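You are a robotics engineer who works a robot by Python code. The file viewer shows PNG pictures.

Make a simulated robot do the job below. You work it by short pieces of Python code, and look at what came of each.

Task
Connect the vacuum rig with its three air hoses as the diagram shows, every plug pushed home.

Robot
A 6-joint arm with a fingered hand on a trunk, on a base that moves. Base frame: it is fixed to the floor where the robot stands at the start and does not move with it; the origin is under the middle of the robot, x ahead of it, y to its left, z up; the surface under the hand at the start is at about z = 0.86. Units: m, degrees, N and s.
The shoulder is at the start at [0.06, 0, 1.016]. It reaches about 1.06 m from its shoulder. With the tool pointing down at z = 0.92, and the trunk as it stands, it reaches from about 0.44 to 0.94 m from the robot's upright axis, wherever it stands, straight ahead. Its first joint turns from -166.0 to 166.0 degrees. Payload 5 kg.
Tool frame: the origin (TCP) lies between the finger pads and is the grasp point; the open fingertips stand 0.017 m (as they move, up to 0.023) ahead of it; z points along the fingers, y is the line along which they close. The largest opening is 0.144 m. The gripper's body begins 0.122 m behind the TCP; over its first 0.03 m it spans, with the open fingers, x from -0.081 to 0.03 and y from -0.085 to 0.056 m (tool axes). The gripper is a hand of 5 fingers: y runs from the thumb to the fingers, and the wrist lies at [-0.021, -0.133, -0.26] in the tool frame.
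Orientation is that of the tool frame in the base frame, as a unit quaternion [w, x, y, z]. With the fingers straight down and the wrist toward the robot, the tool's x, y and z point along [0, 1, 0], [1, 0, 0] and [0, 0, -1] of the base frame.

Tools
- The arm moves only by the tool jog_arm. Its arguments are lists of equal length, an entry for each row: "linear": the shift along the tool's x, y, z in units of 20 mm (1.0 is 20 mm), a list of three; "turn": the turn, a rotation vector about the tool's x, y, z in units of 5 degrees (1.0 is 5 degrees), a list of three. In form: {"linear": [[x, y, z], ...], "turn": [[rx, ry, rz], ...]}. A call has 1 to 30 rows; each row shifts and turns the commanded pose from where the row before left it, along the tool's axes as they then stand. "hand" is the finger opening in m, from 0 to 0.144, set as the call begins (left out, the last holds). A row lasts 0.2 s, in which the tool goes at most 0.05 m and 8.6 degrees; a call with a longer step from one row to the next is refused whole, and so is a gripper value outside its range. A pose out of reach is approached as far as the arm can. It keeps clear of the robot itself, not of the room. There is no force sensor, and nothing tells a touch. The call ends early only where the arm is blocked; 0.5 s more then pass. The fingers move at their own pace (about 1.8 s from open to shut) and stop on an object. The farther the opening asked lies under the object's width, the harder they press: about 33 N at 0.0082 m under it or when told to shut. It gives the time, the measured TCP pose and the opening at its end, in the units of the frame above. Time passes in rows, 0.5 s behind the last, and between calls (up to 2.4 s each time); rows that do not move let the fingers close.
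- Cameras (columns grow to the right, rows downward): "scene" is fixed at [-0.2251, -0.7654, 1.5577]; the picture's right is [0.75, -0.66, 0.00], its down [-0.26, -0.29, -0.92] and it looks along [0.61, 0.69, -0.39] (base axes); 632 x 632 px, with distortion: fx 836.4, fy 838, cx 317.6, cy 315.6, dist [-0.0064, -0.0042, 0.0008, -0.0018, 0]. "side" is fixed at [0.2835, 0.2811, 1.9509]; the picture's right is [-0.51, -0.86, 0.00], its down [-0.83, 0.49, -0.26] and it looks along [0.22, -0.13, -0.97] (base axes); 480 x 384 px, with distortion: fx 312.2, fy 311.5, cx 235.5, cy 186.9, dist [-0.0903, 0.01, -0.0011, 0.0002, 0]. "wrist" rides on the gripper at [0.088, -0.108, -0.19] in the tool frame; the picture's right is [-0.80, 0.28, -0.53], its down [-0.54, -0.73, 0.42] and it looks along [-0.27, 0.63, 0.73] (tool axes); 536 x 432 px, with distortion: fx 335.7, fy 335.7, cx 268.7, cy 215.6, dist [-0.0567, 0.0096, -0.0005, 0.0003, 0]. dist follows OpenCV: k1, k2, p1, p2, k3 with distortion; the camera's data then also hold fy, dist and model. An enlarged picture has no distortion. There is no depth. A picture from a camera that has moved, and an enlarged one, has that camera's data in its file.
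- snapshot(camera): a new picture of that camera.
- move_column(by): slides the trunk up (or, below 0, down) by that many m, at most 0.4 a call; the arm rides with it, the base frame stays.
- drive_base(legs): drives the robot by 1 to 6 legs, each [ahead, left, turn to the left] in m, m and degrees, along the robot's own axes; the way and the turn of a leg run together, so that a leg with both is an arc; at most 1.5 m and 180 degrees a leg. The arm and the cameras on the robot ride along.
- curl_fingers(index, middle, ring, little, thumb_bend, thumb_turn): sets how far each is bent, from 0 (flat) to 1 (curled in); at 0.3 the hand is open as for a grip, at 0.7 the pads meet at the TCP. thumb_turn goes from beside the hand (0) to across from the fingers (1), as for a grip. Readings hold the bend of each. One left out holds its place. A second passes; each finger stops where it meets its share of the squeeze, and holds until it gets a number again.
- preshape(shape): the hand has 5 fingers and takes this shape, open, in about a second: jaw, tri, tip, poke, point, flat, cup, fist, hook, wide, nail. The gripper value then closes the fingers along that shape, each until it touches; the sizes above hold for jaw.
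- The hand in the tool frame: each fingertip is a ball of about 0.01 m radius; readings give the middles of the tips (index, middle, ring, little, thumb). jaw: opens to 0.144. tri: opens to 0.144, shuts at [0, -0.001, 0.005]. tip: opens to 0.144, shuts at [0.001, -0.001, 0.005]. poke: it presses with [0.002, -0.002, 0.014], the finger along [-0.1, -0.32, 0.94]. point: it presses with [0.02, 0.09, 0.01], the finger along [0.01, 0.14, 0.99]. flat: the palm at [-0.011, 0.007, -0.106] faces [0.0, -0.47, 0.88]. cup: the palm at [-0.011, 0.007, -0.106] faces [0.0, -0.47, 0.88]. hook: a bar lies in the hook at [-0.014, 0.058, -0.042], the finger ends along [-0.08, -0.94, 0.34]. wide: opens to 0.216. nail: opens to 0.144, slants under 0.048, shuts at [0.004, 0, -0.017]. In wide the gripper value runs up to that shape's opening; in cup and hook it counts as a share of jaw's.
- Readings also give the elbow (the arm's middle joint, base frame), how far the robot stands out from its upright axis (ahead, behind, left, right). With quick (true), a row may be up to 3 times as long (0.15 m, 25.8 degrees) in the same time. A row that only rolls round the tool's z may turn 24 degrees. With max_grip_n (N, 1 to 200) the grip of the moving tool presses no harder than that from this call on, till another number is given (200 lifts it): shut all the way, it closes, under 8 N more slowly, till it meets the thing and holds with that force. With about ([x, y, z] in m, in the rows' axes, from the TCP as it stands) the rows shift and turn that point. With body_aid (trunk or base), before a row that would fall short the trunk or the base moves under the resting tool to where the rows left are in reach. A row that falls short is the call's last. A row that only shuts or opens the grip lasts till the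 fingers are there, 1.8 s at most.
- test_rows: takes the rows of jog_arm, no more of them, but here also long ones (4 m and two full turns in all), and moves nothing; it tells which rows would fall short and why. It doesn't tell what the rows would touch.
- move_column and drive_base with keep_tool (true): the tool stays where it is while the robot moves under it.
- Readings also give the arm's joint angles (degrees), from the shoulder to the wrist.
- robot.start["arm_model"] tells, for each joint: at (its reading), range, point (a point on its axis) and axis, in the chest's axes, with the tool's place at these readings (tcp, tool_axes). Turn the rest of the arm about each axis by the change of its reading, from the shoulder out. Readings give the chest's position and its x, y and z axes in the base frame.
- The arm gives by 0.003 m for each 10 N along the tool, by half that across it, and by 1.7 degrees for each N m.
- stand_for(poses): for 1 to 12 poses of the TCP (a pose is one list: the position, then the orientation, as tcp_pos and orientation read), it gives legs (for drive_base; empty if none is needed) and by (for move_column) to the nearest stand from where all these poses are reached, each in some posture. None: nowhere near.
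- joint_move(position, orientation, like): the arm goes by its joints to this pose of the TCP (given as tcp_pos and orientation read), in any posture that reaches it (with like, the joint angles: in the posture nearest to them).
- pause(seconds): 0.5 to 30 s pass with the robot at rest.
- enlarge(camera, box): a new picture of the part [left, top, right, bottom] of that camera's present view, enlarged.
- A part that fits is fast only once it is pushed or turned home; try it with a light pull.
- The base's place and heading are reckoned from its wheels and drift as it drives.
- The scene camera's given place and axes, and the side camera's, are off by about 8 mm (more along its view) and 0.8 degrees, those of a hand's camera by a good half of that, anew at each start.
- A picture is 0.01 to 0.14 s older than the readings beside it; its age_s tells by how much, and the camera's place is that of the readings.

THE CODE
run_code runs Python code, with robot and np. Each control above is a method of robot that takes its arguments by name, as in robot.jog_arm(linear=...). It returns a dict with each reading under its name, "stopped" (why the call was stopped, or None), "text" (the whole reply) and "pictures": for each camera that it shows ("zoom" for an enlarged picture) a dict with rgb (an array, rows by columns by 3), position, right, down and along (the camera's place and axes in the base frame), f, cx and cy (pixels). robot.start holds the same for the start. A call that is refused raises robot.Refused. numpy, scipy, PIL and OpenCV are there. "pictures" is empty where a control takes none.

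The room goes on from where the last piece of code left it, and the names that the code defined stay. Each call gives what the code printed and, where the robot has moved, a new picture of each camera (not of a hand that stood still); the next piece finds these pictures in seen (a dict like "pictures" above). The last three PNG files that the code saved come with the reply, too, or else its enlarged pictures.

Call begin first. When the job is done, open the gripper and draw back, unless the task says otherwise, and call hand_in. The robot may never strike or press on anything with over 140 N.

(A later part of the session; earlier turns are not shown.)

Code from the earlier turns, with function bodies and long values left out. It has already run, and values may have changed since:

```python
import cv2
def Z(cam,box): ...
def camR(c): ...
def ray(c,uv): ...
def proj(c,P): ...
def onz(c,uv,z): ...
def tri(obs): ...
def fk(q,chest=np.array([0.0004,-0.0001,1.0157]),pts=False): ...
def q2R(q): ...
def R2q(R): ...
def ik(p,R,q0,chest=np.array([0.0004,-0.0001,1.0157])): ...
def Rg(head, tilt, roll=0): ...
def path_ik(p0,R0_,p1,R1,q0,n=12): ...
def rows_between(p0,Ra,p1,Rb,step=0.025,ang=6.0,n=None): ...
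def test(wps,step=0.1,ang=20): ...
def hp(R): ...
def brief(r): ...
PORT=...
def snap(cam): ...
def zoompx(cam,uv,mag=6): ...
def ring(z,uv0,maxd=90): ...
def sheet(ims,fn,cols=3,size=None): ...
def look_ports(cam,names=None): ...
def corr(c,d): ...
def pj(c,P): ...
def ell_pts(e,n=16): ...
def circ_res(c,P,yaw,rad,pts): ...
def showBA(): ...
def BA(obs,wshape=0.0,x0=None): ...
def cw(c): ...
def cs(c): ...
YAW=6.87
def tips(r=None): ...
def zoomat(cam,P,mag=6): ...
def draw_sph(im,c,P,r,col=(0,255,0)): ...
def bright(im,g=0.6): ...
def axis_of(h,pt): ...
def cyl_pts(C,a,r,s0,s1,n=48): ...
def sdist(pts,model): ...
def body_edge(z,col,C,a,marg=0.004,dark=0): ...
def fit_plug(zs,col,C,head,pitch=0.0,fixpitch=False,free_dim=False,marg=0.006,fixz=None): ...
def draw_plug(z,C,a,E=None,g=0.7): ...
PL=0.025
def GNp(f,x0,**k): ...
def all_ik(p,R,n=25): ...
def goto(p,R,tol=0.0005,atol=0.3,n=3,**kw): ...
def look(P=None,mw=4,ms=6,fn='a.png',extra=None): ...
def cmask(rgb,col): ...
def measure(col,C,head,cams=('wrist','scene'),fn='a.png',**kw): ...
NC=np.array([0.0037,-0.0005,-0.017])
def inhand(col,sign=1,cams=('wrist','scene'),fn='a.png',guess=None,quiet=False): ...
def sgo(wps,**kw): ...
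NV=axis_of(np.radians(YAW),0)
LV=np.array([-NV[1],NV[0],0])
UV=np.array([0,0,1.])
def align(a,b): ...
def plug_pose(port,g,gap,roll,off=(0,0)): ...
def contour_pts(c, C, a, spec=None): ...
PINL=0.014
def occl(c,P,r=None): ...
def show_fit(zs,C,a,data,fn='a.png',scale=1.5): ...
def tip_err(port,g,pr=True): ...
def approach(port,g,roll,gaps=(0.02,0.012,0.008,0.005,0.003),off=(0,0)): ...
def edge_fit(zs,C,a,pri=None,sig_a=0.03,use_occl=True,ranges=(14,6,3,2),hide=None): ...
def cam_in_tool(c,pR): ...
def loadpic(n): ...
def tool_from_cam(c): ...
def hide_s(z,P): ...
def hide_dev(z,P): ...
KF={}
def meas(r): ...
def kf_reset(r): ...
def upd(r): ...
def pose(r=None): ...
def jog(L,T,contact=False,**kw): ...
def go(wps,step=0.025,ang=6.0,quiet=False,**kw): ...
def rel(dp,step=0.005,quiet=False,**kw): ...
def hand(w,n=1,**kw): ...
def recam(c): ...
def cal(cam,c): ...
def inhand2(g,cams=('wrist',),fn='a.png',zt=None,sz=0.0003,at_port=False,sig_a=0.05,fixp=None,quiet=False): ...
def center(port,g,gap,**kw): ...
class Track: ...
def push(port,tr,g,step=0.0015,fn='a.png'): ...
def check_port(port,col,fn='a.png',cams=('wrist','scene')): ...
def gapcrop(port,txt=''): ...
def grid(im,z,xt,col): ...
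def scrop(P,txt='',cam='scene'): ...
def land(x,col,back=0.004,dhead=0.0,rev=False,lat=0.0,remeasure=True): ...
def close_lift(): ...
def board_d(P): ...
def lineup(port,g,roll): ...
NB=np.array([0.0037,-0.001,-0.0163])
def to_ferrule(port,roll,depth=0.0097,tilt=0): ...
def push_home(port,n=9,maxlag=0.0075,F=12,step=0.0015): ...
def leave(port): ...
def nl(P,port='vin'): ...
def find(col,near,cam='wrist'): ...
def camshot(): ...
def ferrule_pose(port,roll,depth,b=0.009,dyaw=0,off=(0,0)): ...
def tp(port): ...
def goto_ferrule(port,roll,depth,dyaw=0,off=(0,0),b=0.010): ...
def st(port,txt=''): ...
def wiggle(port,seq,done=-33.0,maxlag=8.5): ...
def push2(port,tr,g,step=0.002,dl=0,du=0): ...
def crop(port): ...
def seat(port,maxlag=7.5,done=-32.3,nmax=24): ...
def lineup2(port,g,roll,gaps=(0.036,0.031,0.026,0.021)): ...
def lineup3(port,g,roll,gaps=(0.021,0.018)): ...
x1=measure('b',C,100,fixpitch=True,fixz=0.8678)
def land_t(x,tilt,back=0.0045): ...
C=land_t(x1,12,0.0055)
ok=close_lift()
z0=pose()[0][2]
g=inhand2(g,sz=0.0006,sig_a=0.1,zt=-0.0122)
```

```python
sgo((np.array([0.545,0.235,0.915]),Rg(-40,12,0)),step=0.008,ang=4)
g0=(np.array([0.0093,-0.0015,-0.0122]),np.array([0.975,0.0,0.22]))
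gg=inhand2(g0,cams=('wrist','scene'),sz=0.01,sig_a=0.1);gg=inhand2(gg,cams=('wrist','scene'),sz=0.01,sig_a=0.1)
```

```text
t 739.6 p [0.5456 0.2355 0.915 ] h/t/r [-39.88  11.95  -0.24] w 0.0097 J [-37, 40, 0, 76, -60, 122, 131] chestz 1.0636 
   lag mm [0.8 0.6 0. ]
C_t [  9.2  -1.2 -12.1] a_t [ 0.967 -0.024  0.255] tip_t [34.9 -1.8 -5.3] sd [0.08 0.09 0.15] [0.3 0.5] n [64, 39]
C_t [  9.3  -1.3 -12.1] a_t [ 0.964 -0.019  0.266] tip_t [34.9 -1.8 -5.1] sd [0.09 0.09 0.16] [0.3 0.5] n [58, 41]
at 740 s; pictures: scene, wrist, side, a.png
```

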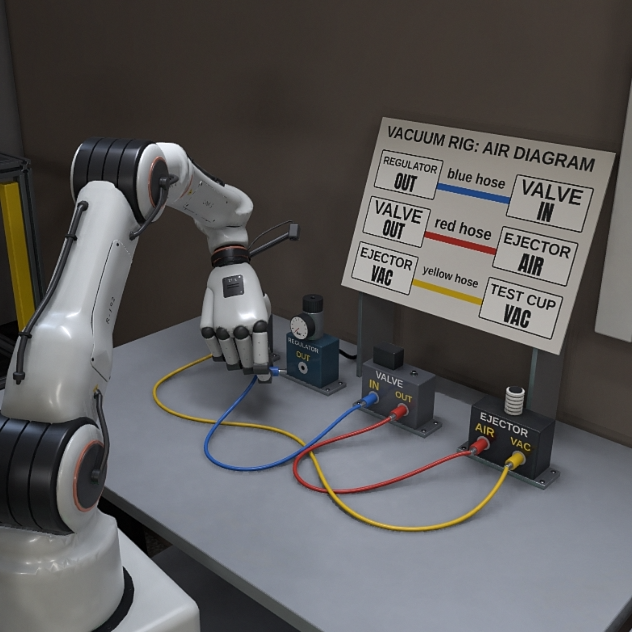

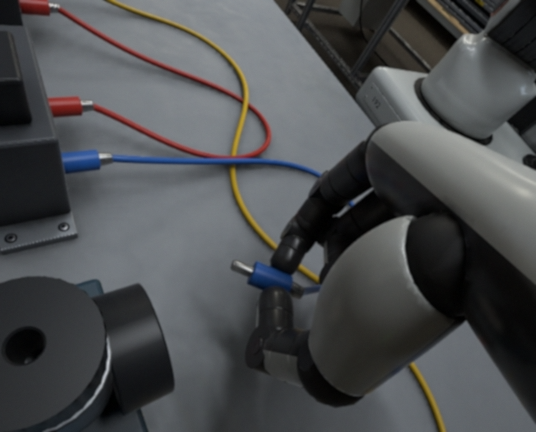

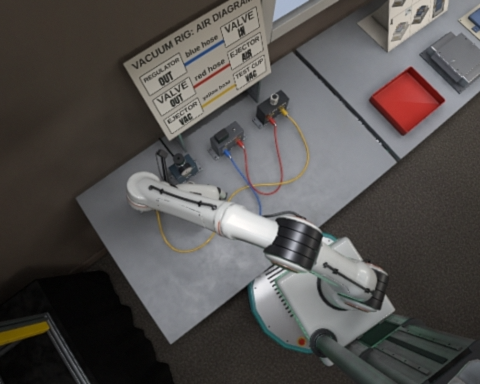

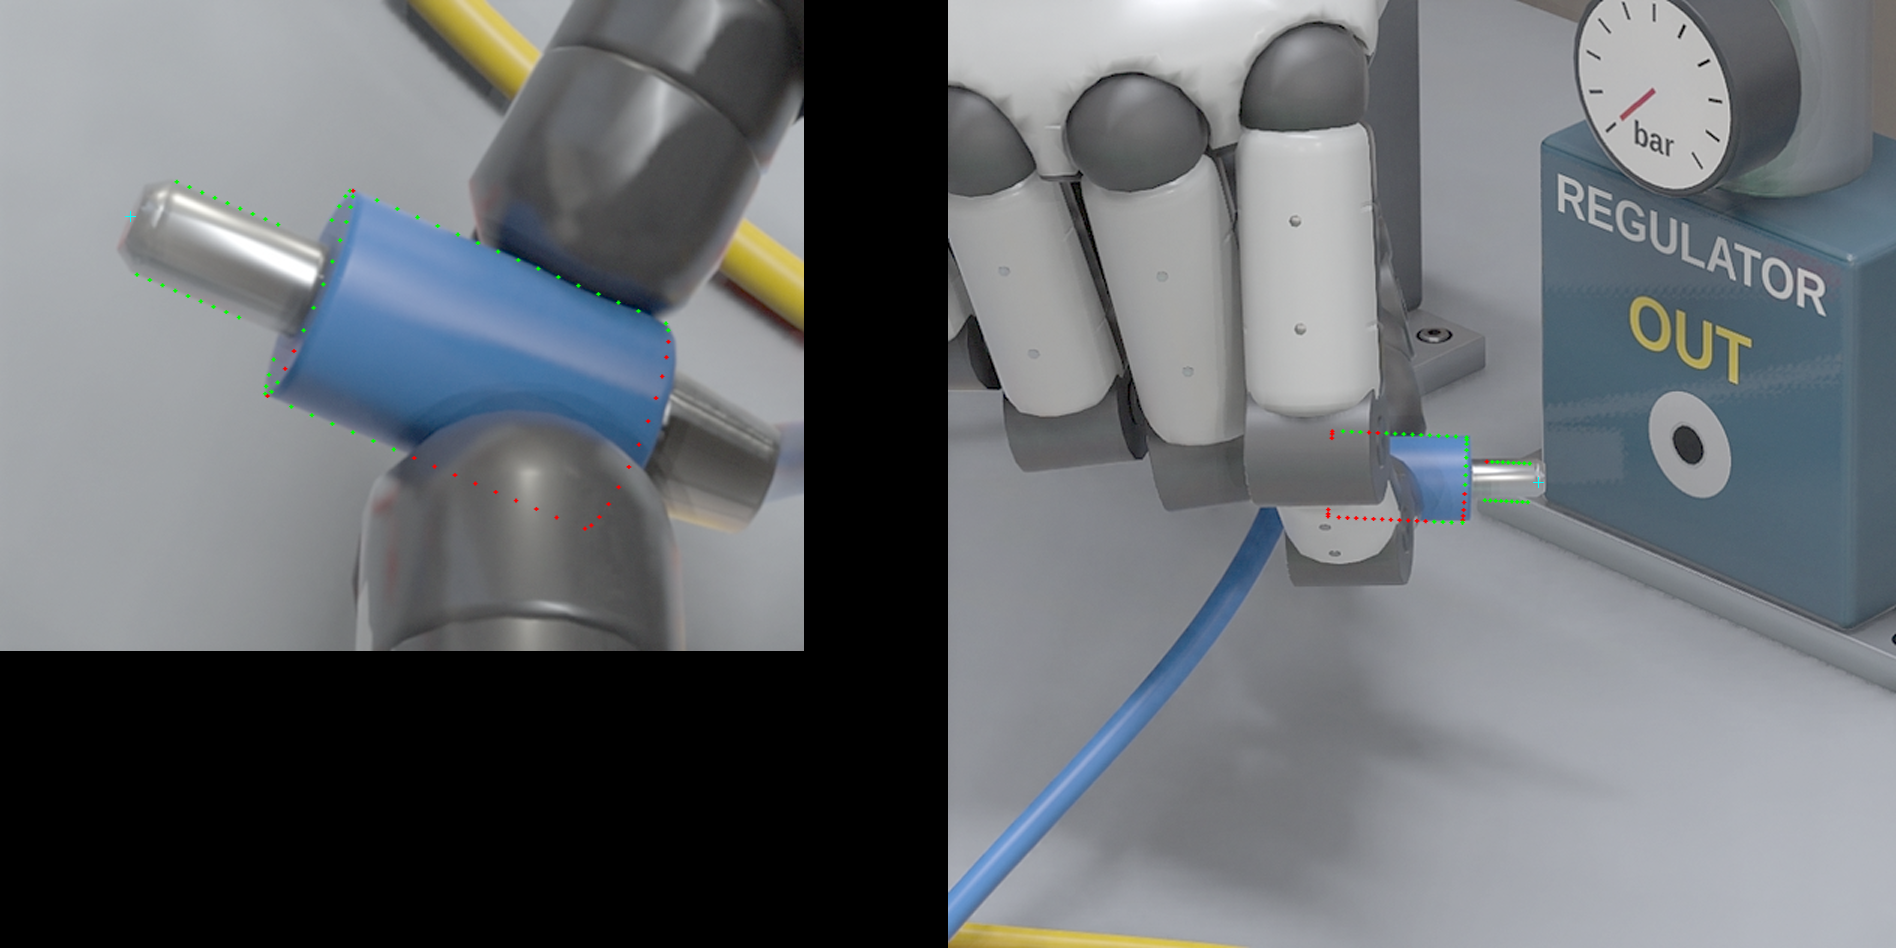

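```python
p,R=pose()
z=zoomat('scene',p+R@gg[0]+R@gg[1]*0.015,6)
c=pj(z,p+R@gg[0]+R@gg[1]*0.015)[0].astype(int)
im=cv2.resize(z['rgb'][c[1]-50:c[1]+50,c[0]-75:c[0]+75],None,fx=8,fy=8,interpolation=cv2.INTER_CUBIC)
for pz in (0.19,0.21,0.23):
    g0=(np.array([0.0090,-0.0012,-0.0123]),np.array([np.sqrt(1-pz*pz),-0.045,pz]))
    gg=inhand2(g0,cams=('wrist','scene'),sz=0.01,sig_a=0.1,fixp=pz,fn='b.png' if pz==0.21 else None)
from PIL import Image
Image.fromarray(im).save('a.png')
```

```text
C_t [  8.9  -0.9 -11.6] a_t [ 0.98  -0.06   0.191] tip_t [34.9 -2.5 -6.5] sd [0.08 0.08 0.13] [0.3 0.2] n [62, 29]
C_t [  9.3  -1.  -11.7] a_t [ 0.976 -0.048  0.213] tip_t [35.2 -2.3 -6.1] sd [0.08 0.08 0.11] [0.3 0.2] n [65, 37]
C_t [  9.2  -1.1 -11.9] a_t [ 0.972 -0.038  0.232] tip_t [35.  -2.1 -5.8] sd [0.08 0.07 0.12] [0.2 0.2] n [65, 33]
at 740 s; pictures: b.png, a.png
```

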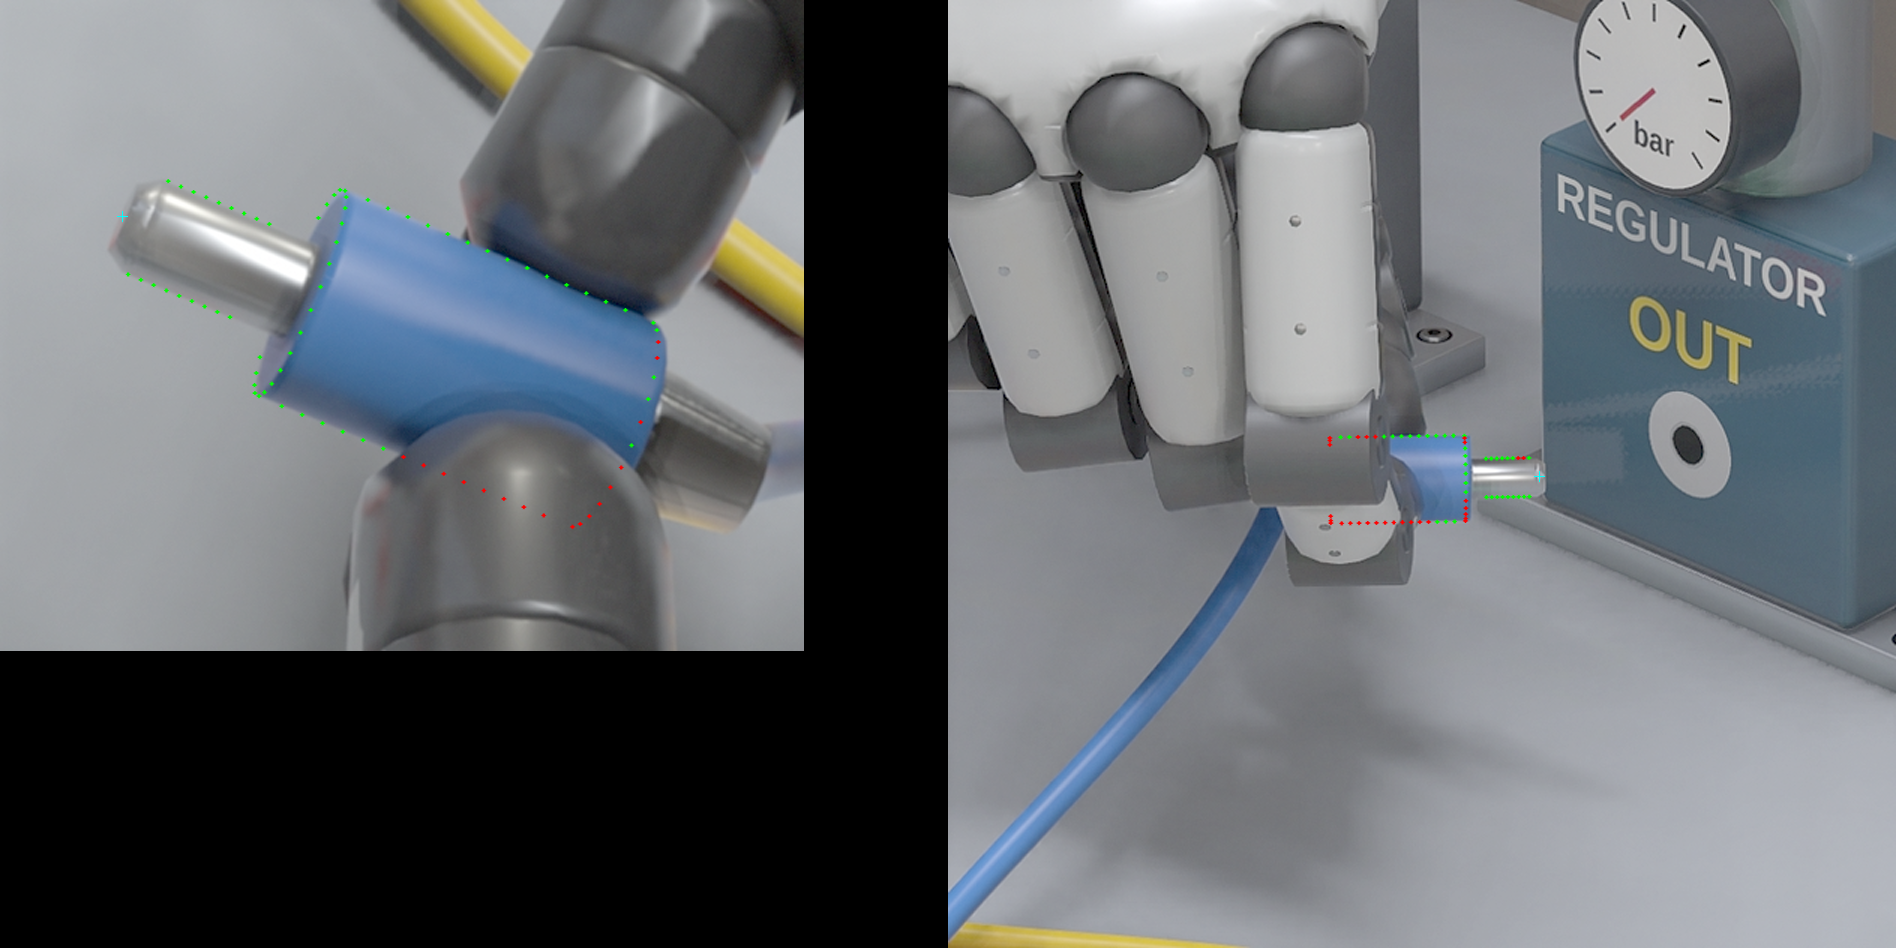

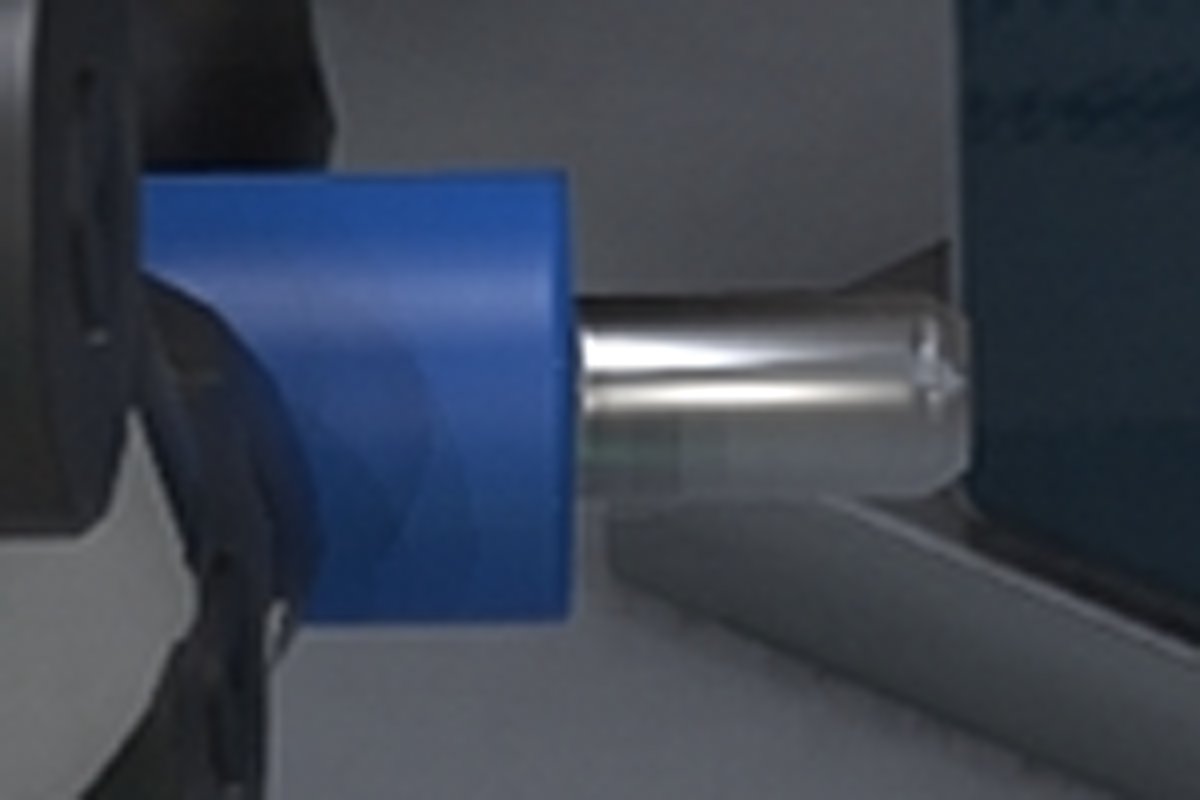

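```python
g=(np.array([0.0093,-0.001,-0.0119]),np.array([0.976,-0.048,0.213]));g=(g[0],g[1]/np.linalg.norm(g[1]))
ROLL=0
p1,R1=plug_pose('reg',g,0.04,ROLL)
sgo([(np.array([0.55,0.245,0.91]),Rg(0,12,0)),(p1,R1)],step=0.008,ang=4)
def lineup4(port,g,roll,zt,fp,gaps=(0.034,0.028,0.022)):
    gs=[]
    for gap in gaps:
        approach(port,g,roll,(gap,));g=inhand2(g,zt=zt,sz=0.0002,at_port=True,fixp=fp,fn='b.png');gs.append(g)
    ct=np.mean([q[0] for q in gs[1:]],0);at=np.mean([q[1] for q in gs[1:]],0);g=(ct,at/np.linalg.norm(at))
    approach(port,g,roll,(0.016,0.011))
    return g
g=inhand2(g,zt=-0.0119,sz=0.0002,at_port=True,fixp=0.213,fn=None)
g=lineup4('reg',g,ROLL,-0.0119,0.213)
inhand2(g,zt=-0.0119,sz=0.0002,at_port=True,fn=None)
P=PORT['reg']+0.06*UV-0.02*NV
zs=[zoomat('scene',P,6),zoomat('side',P,6),zoomat('wrist',P,2)]
sheet([bright(z['rgb'],0.6) for z in zs],'a.png',3)
```

```text
t 743.2 p [0.5723 0.2483 0.8821] h/t/r [ 3.89 12.29  0.4 ] w 0.0099 J [-41, 31, 0, 96, -62, 87, 123] chestz 1.0636 
   lag mm [-0.1  0.1 -0.3]
C_t [  9.5  -1.2 -11.9] a_t [ 0.976 -0.025  0.214] tip_t [35.3 -1.8 -6.3] sd [0.07 0.14 0.21] [0.3 0.2] n [61]
  tip n,l,u mm [-34.4  -0.    0.3] axis err deg l,u [-0.1 -0. ] w 0.0099
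C_t [  9.4  -1.2 -11.9] a_t [ 0.976 -0.026  0.214] tip_t [35.3 -1.9 -6.3] sd [0.07 0.14 0.21] [0.3 0.2] n [62]
  tip n,l,u mm [-28.1  -0.2   0. ] axis err deg l,u [-0. -0.] w 0.0099
C_t [  9.4  -1.2 -11.9] a_t [ 0.976 -0.026  0.214] tip_t [35.3 -1.9 -6.3] sd [0.07 0.14 0.21] [0.3 0.2] n [59]
  tip n,l,u mm [-21.8  -0.2  -0. ] axis err deg l,u [0.1 0.1] w 0.0099
C_t [  9.4  -1.2 -11.9] a_t [ 0.976 -0.027  0.215] tip_t [35.3 -1.9 -6.2] sd [0.07 0.14 0.21] [0.3 0.2] n [60]
  tip n,l,u mm [-16.3  -0.1   0.3] axis err deg l,u [-0.   0.1] w 0.0099
  tip n,l,u mm [-11.1   0.2   0.1] axis err deg l,u [-0.  0.] w 0.0099
C_t [  9.1  -1.1 -11.9] a_t [ 0.966 -0.005  0.259] tip_t [34.7 -1.3 -5.1] sd [0.09 0.14 0.21] [0.4 0.7] n [58]
at 748 s; pictures: scene, wrist, side, b.png, a.png
```

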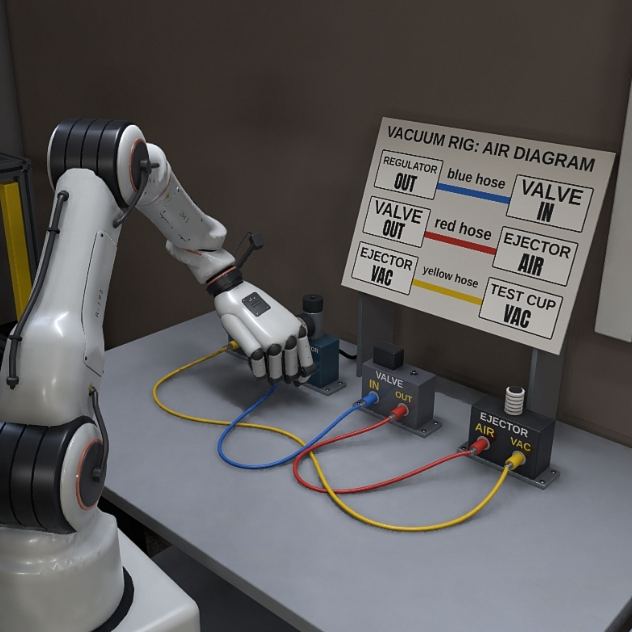

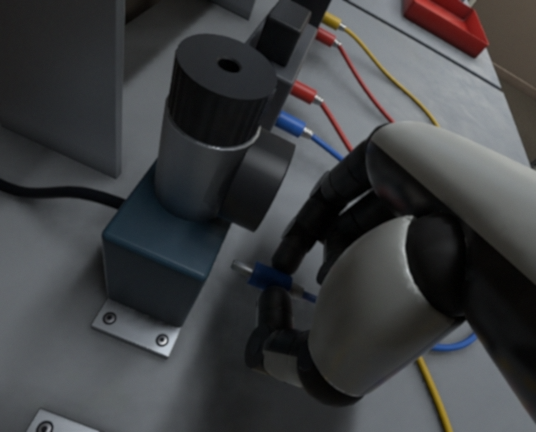

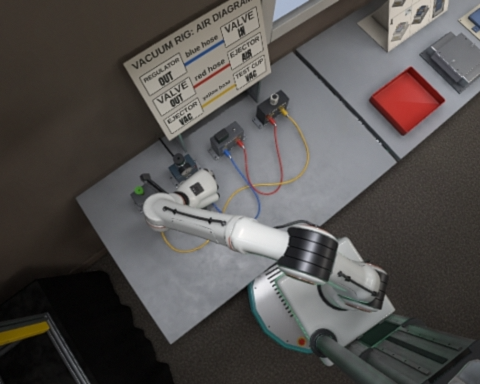

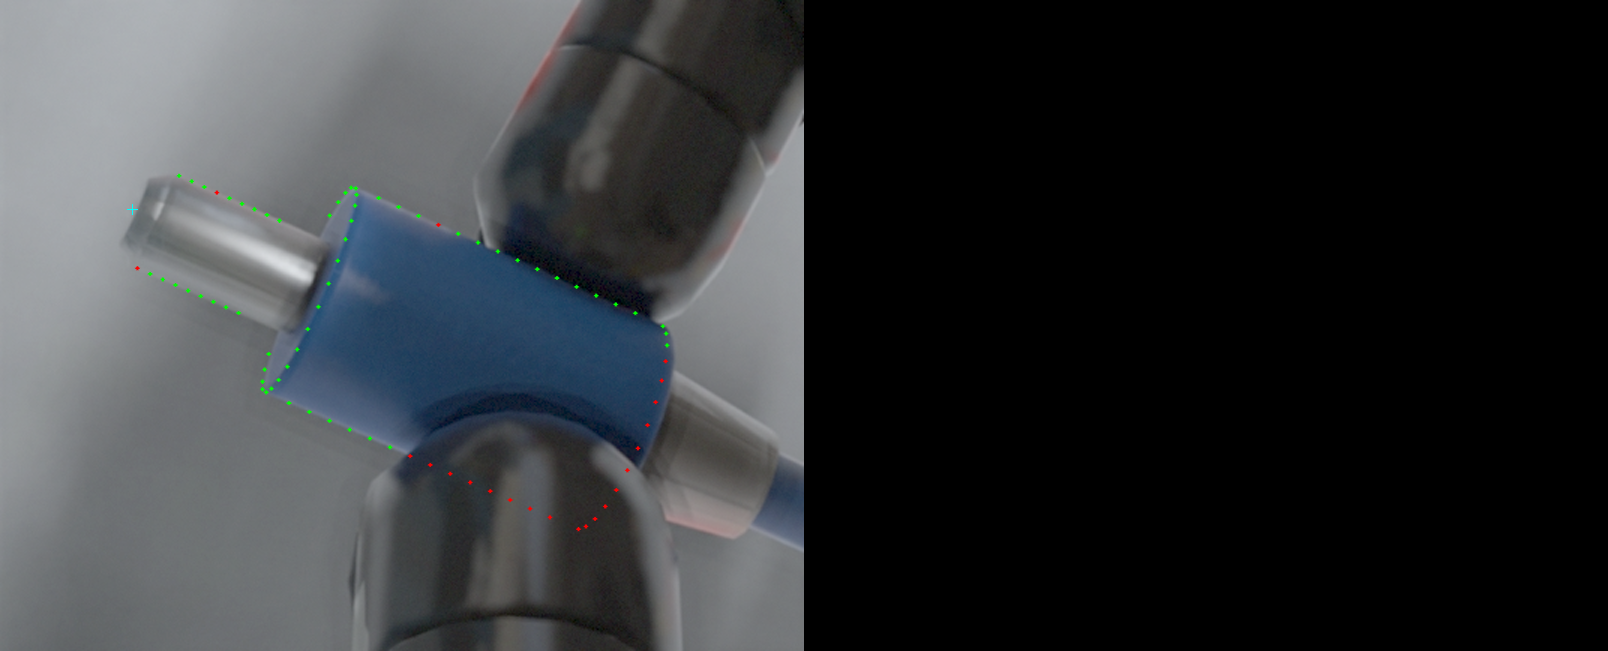

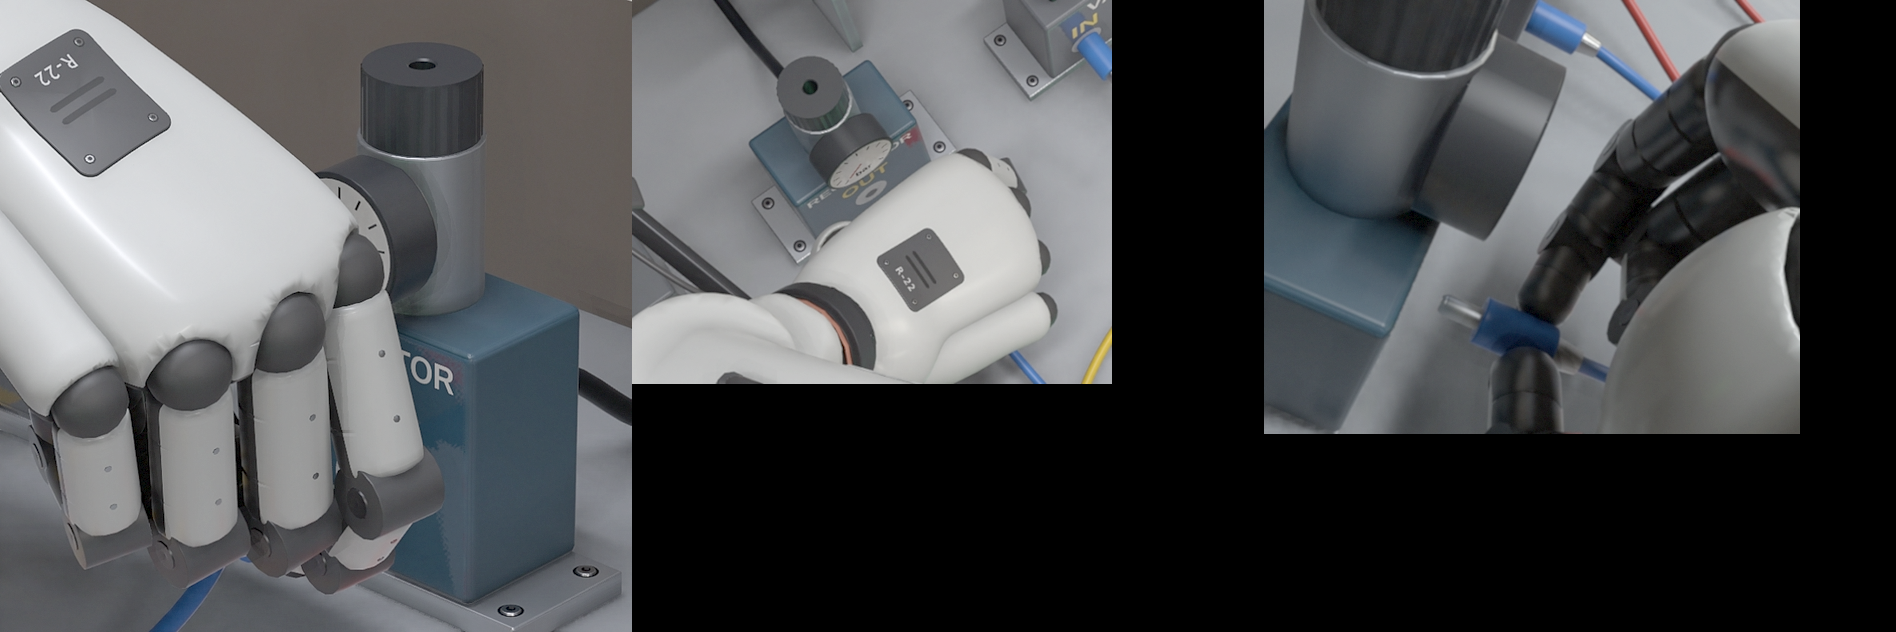

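```python
for gap in (0.006,0.002): center('reg',g,gap)
tip_err('reg',g);g2=inhand2(g,zt=-0.0119,sz=0.0002,at_port=True,fixp=0.213,fn='b.png')
w=cal('wrist',snap('wrist'));w0=cal('wrist',seen['wrist']);S=onz(w0,(110,318),0.867);uv=proj(w,S);print(uv)
tr=Track((int(uv[0]),int(uv[1])),0.867)
ims=[crop('reg')]
if np.linalg.norm((g2[0]+g2[1]*0.0265)-(g[0]+g[1]*0.0265))<0.0006:
    for k in range(7):
        dep,lag=push2('reg',tr,g,0.002 if k<3 else 0.0015);ims.append(crop('reg'))
        if lag<-1.8 or dep>8.8: break
sheet(ims,'a.png',4)
```

```text
tip n,l,u mm [-2.1  0.2 -0. ] axis err deg l,u [-0.   0.1] w 0.0099
C_t [  9.4  -1.2 -12. ] a_t [ 0.976 -0.027  0.214] tip_t [35.3 -1.9 -6.3] sd [0.07 0.14 0.21] [0.3 0.2] n [61]
[110. 318.]
cmd [-0.1  0.2 -0. ] seen lag [0.6 0.3] 1.0 read lag [1.1 0.6 0.4] DEPTH 0.6 w 0.0099
cmd [ 1.9  0.2 -0. ] seen lag [0.6 0.4] 0.99 read lag [ 0.8  0.4 -0.4] DEPTH 2.5 w 0.0099
cmd [ 3.9  0.2 -0. ] seen lag [ 0.3 -0.1] 0.99 read lag [ 0.8 -0.1  0.3] DEPTH 4.3 w 0.0099
cmd [ 5.4  0.2 -0. ] seen lag [-0.5  0.5] 0.99 read lag [0.2 0.  0.7] DEPTH 4.9 w 0.01
cmd [ 6.9  0.2 -0. ] seen lag [-0.7 -0.3] 0.98 read lag [-1.3 -1.2  0.4] DEPTH 6.2 w 0.0097
cmd [ 8.4  0.2 -0. ] seen lag [-0.8  0.4] 0.98 read lag [-1.  -0.1 -0.9] DEPTH 7.6 w 0.0097
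cmd [ 9.9  0.2 -0. ] seen lag [-0.9  0. ] 0.97 read lag [-1.3 -1.7  1.1] DEPTH 9.0 w 0.0097
at 753 s; pictures: scene, wrist, side, b.png, a.png
```

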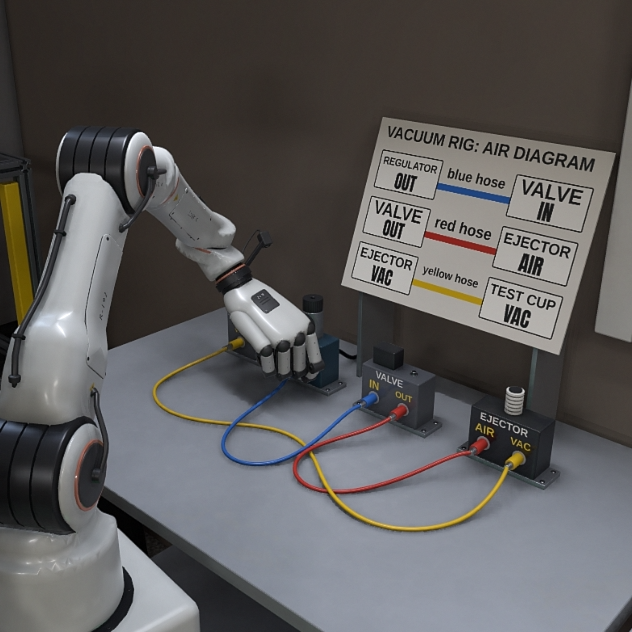

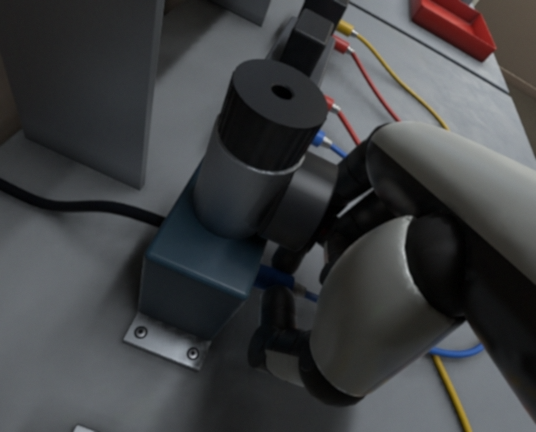

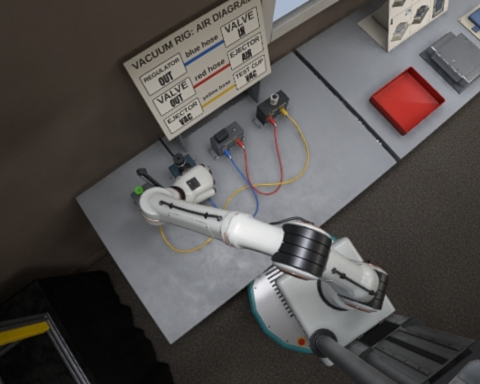

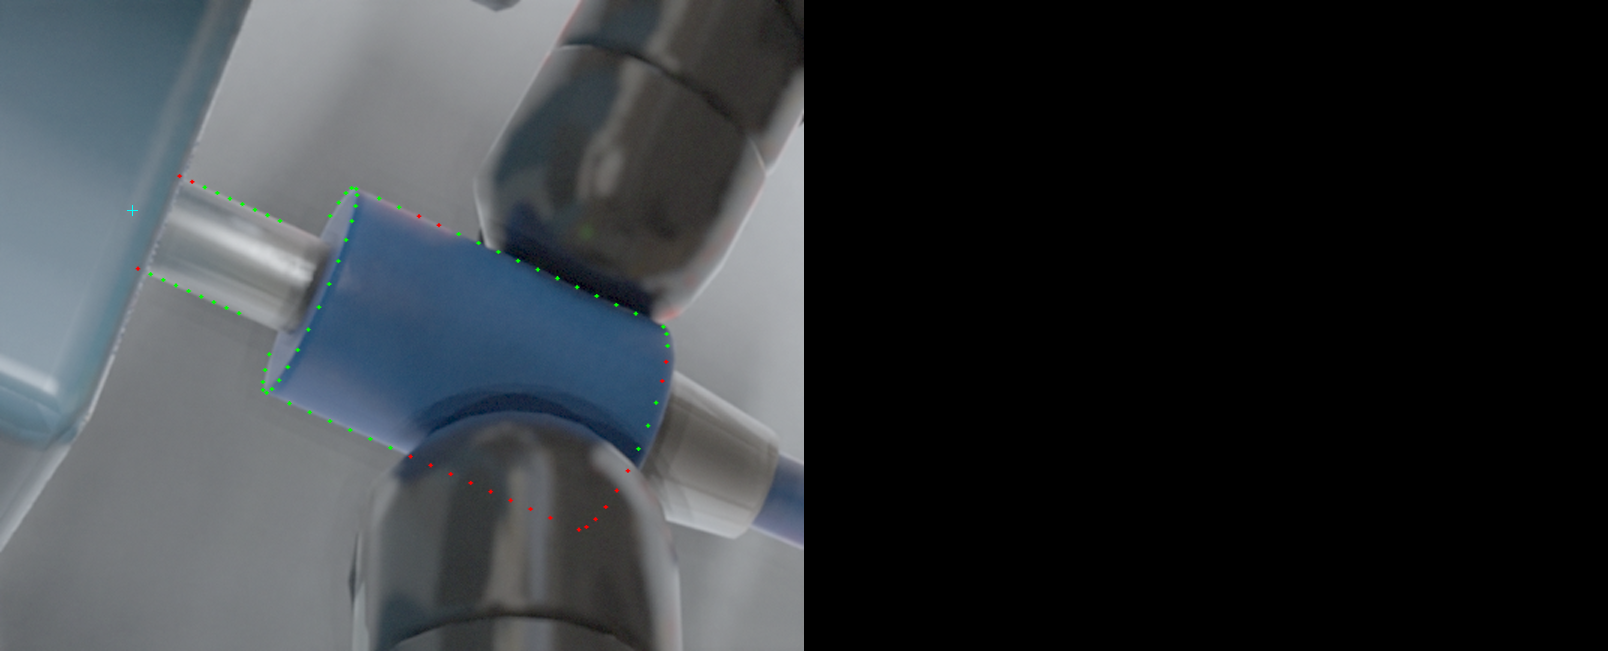

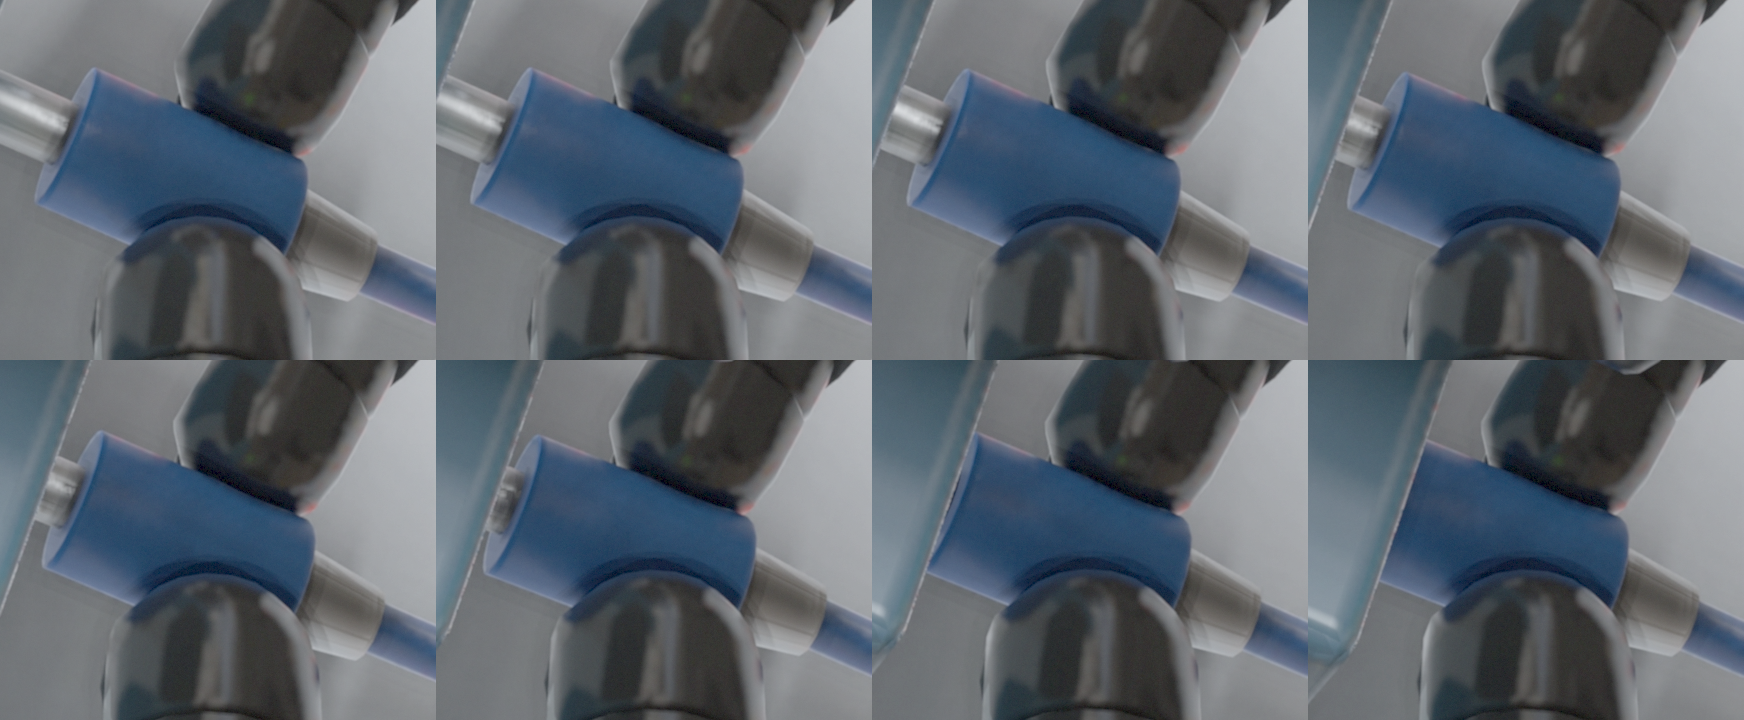

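```python
push2('reg',tr,g,0.001)
rel(-0.0015*NV,contact=True,quiet=True)
hand(0.026,n=2,max_grip_n=5)
def ferrule_pose_t(port,roll,depth,b,dyaw,off,tilt):
    R=Rg(YAW+dyaw,tilt,roll);S=PORT[port]-NV*(PINL-depth+PL)+off[0]*LV+off[1]*UV
    return S-b*NV-R@NB,R
for b,dy,ro,ti in ((-0.002,-1.5,-1,11),(0.004,-3,-2.5,10),(0.010,-5,-4,9)):
    go(ferrule_pose_t('reg',ro,0.0085,b,dy,(-0.0006,0.0),ti),step=0.004,ang=2,quiet=True)
print(tp('reg'))
zs=look(PORT['reg']-0.025*NV,5,6)
```

```text
cmd [10.9  0.2 -0. ] seen lag [-1.3  0.6] 0.97 read lag [-1.8 -1.3  1.4] DEPTH 9.7 w 0.0097
t 756.1 w 0.0262 tips_t [0.0043, 0.0233, -0.0157] [0.0033, -0.0247, -0.0181] lag [-0.  -0.3  0.4]
[[-42.3, -25.0, 0.8], [-39.4, 23.0, -0.4]]
at 759 s; pictures: scene, wrist, side, a.png
```

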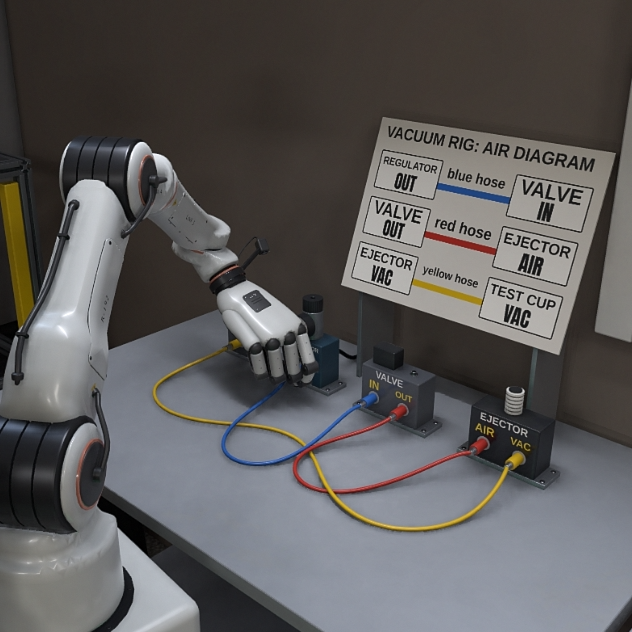

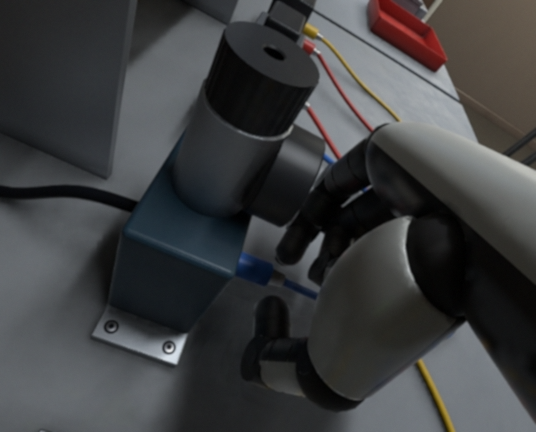

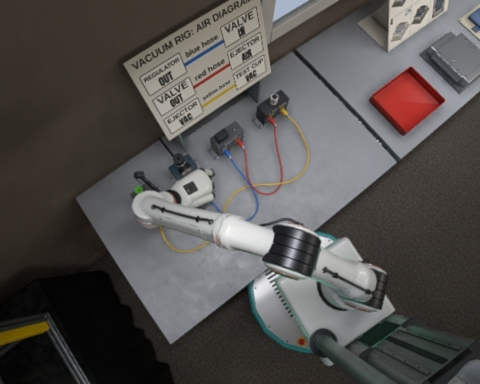

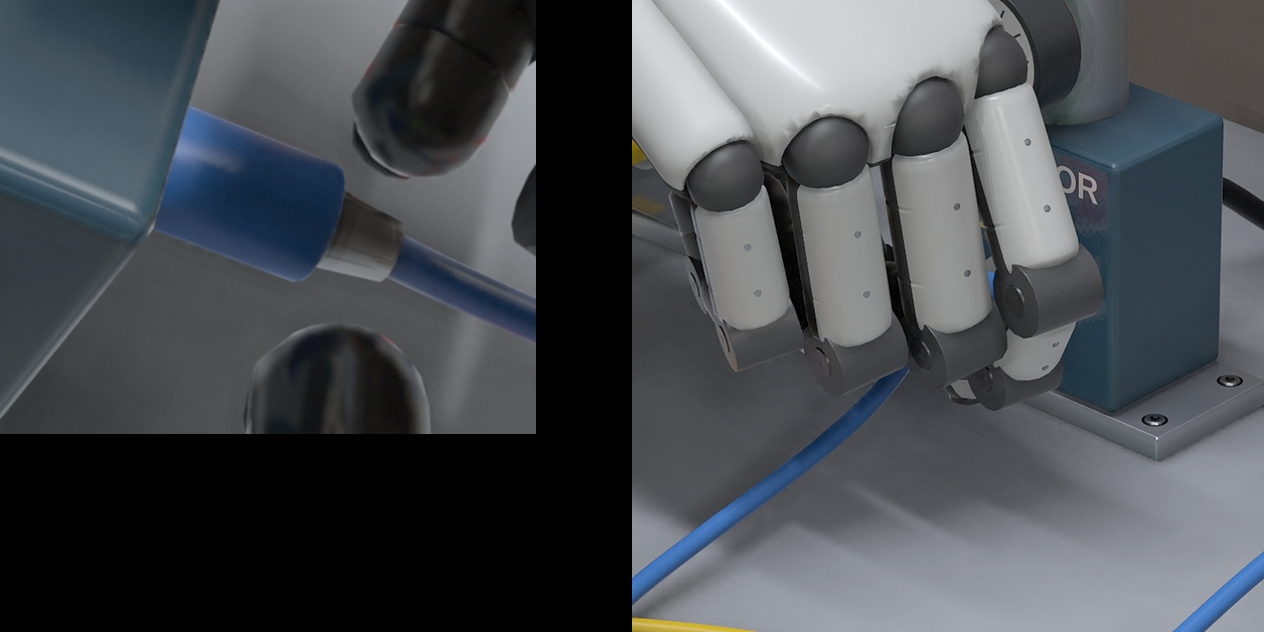

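```python
hand(0.0,n=4,max_grip_n=8);hand(0.0,n=2,max_grip_n=12)
bn=seat('reg',nmax=20)
zs=look(PORT['reg']-0.03*NV,5,6)
```

```text
t 761.1 w 0.0015 tips_t [0.0053, 0.0097, -0.0145] [0.003, -0.0159, -0.017] lag [-0.1 -0.3  0.1]
t 761.6 w 0.001 tips_t [0.0054, 0.0088, -0.0143] [0.0029, -0.0153, -0.018] lag [-0.9 -0.3 -1.2]
 lag [-1.  -0.1 -1.2] pinch n -41.5 tips [[-40.4, -10.8, -2.3], [-41.3, 13.7, -0.7]] w 0.001
(1.5, 0, 0) lag [-2.2 -0.1 -1.4] pinch n -41.2 tips [[-39.6, -10.5, -1.9], [-41.0, 13.7, -1.0]] w 0.0009
(1.5, 0, 0) lag [-2.   1.5 -0.8] pinch n -39.5 tips [[-37.7, -10.8, -1.2], [-39.3, 15.3, -0.4]] w 0.0006
(1.5, 0, 0) lag [-2.6  0.1 -0.6] pinch n -38.7 tips [[-36.9, -12.1, -1.1], [-39.4, 13.8, -0.3]] w 0.0005
(1.5, 0, 0) lag [-2.5 -0.   0.1] pinch n -37.1 tips [[-35.3, -12.3, -0.4], [-37.8, 13.6, 0.4]] w 0.0005
(1.5, 0, 0) lag [-3.4 -0.6 -0.8] pinch n -36.4 tips [[-34.6, -12.8, -1.2], [-37.1, 13.1, -0.5]] w 0.0003
(1.5, 0, 0) lag [-2.3 -0.4 -1.1] pinch n -33.9 tips [[-32.1, -12.6, -1.6], [-34.8, 13.8, -0.9]] w 0.0004
(1.5, 0, 0) lag [-2.1  0.2 -0. ] pinch n -32.2 tips [[-30.4, -12.1, -0.5], [-33.1, 14.4, 0.2]] w 0.0003
at 765 s; pictures: scene, wrist, side, a.png
```

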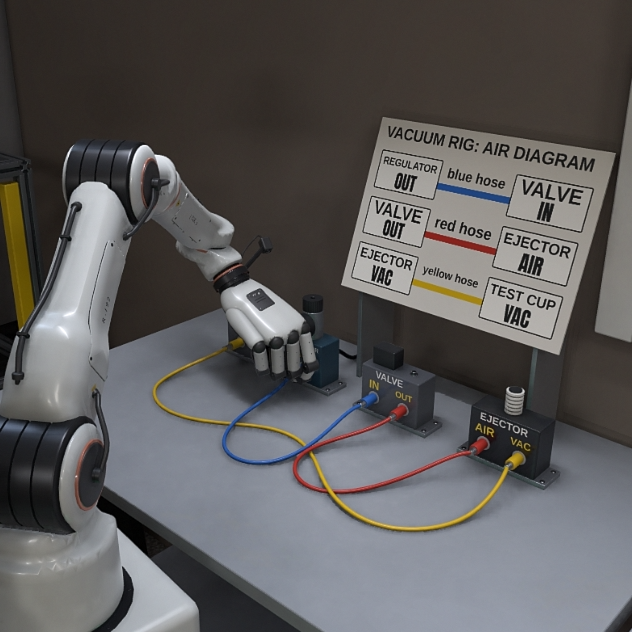

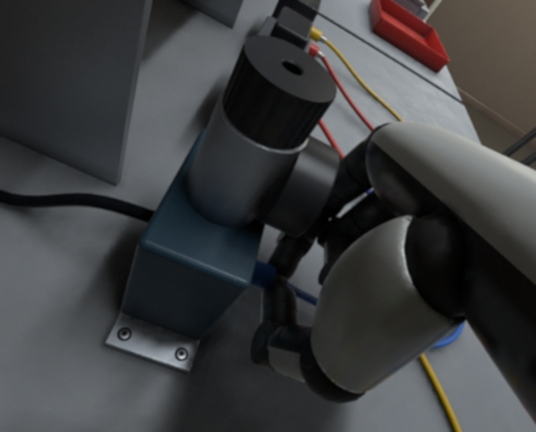

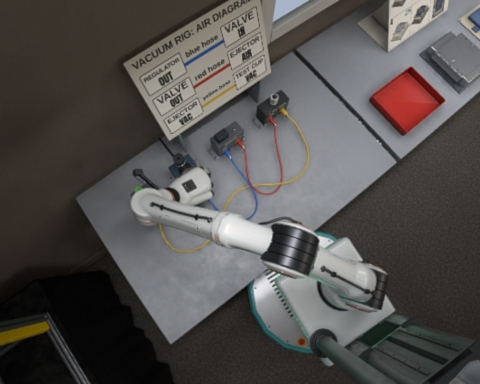

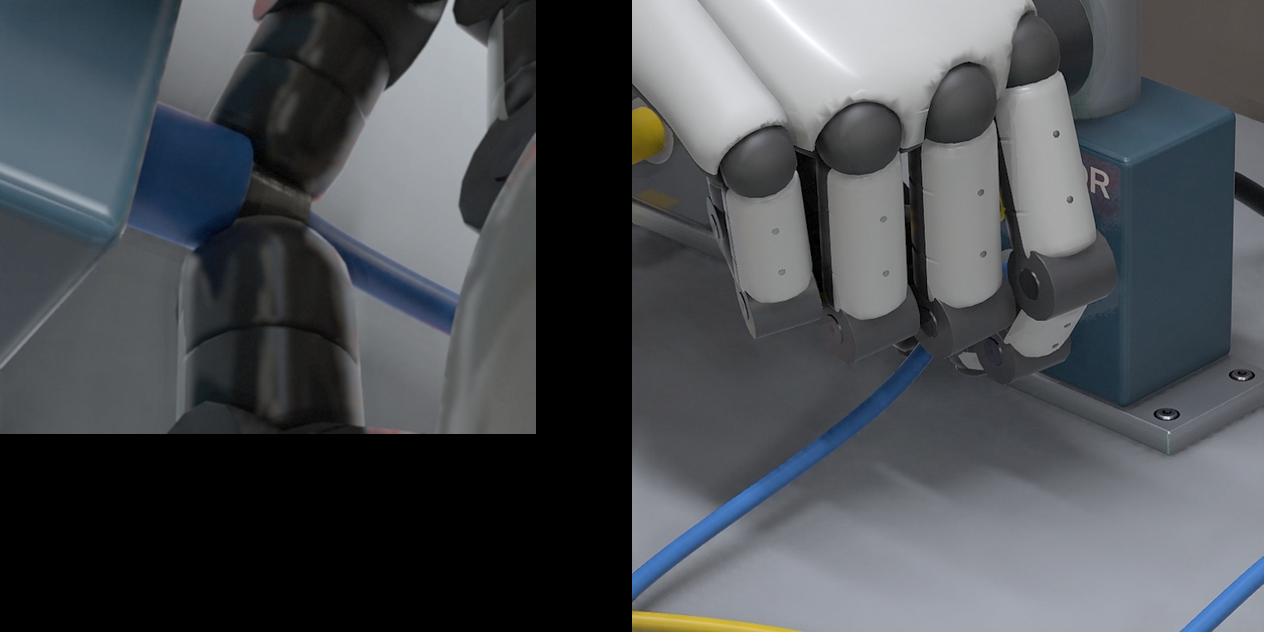

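```python
for k in range(4):
    rel(0.001*NV,contact=True,quiet=True);lg,bn=st('reg')
    if lg[0]<-4.8: break
leave('reg')
sgo((PORT['reg']-0.14*NV+0.08*UV+0.0*LV,Rg(YAW,20)),step=0.015)
zs=check_port('reg','b')
```

```text
lag [-2.8  0.4 -0.4] pinch n -31.8 tips [[-30.0, -11.8, -0.8], [-32.8, 14.6, -0.1]] w 0.0004
 lag [-3.2  0.3 -0.1] pinch n -31.3 tips [[-29.5, -12.0, -0.6], [-32.2, 14.5, 0.1]] w 0.0004
 lag [-5.  -0.2 -0.2] pinch n -32.0 tips [[-30.2, -12.5, -0.6], [-33.0, 14.0, 0.0]] w 0.0003
t 768.5 w 0.0329 tips_t [0.0028, 0.027, -0.0158] [0.0026, -0.0275, -0.0178] lag [ 1.4 -0.8 -0. ]
t 773.3 p [0.5052 0.2405 0.976 ] h/t/r [ 6.89 20.    0.02] w 0.0334 J [-48, 12, 0, 110, -67, 91, 128] chestz 1.0644 
   lag mm [-1.1 -0.6  0.2]
reg front face n,l,u mm [-0.2  0.1  0.4] [ 6.4 -0.1] [170, 104]
at 773 s; pictures: scene, wrist, side, a.png
```

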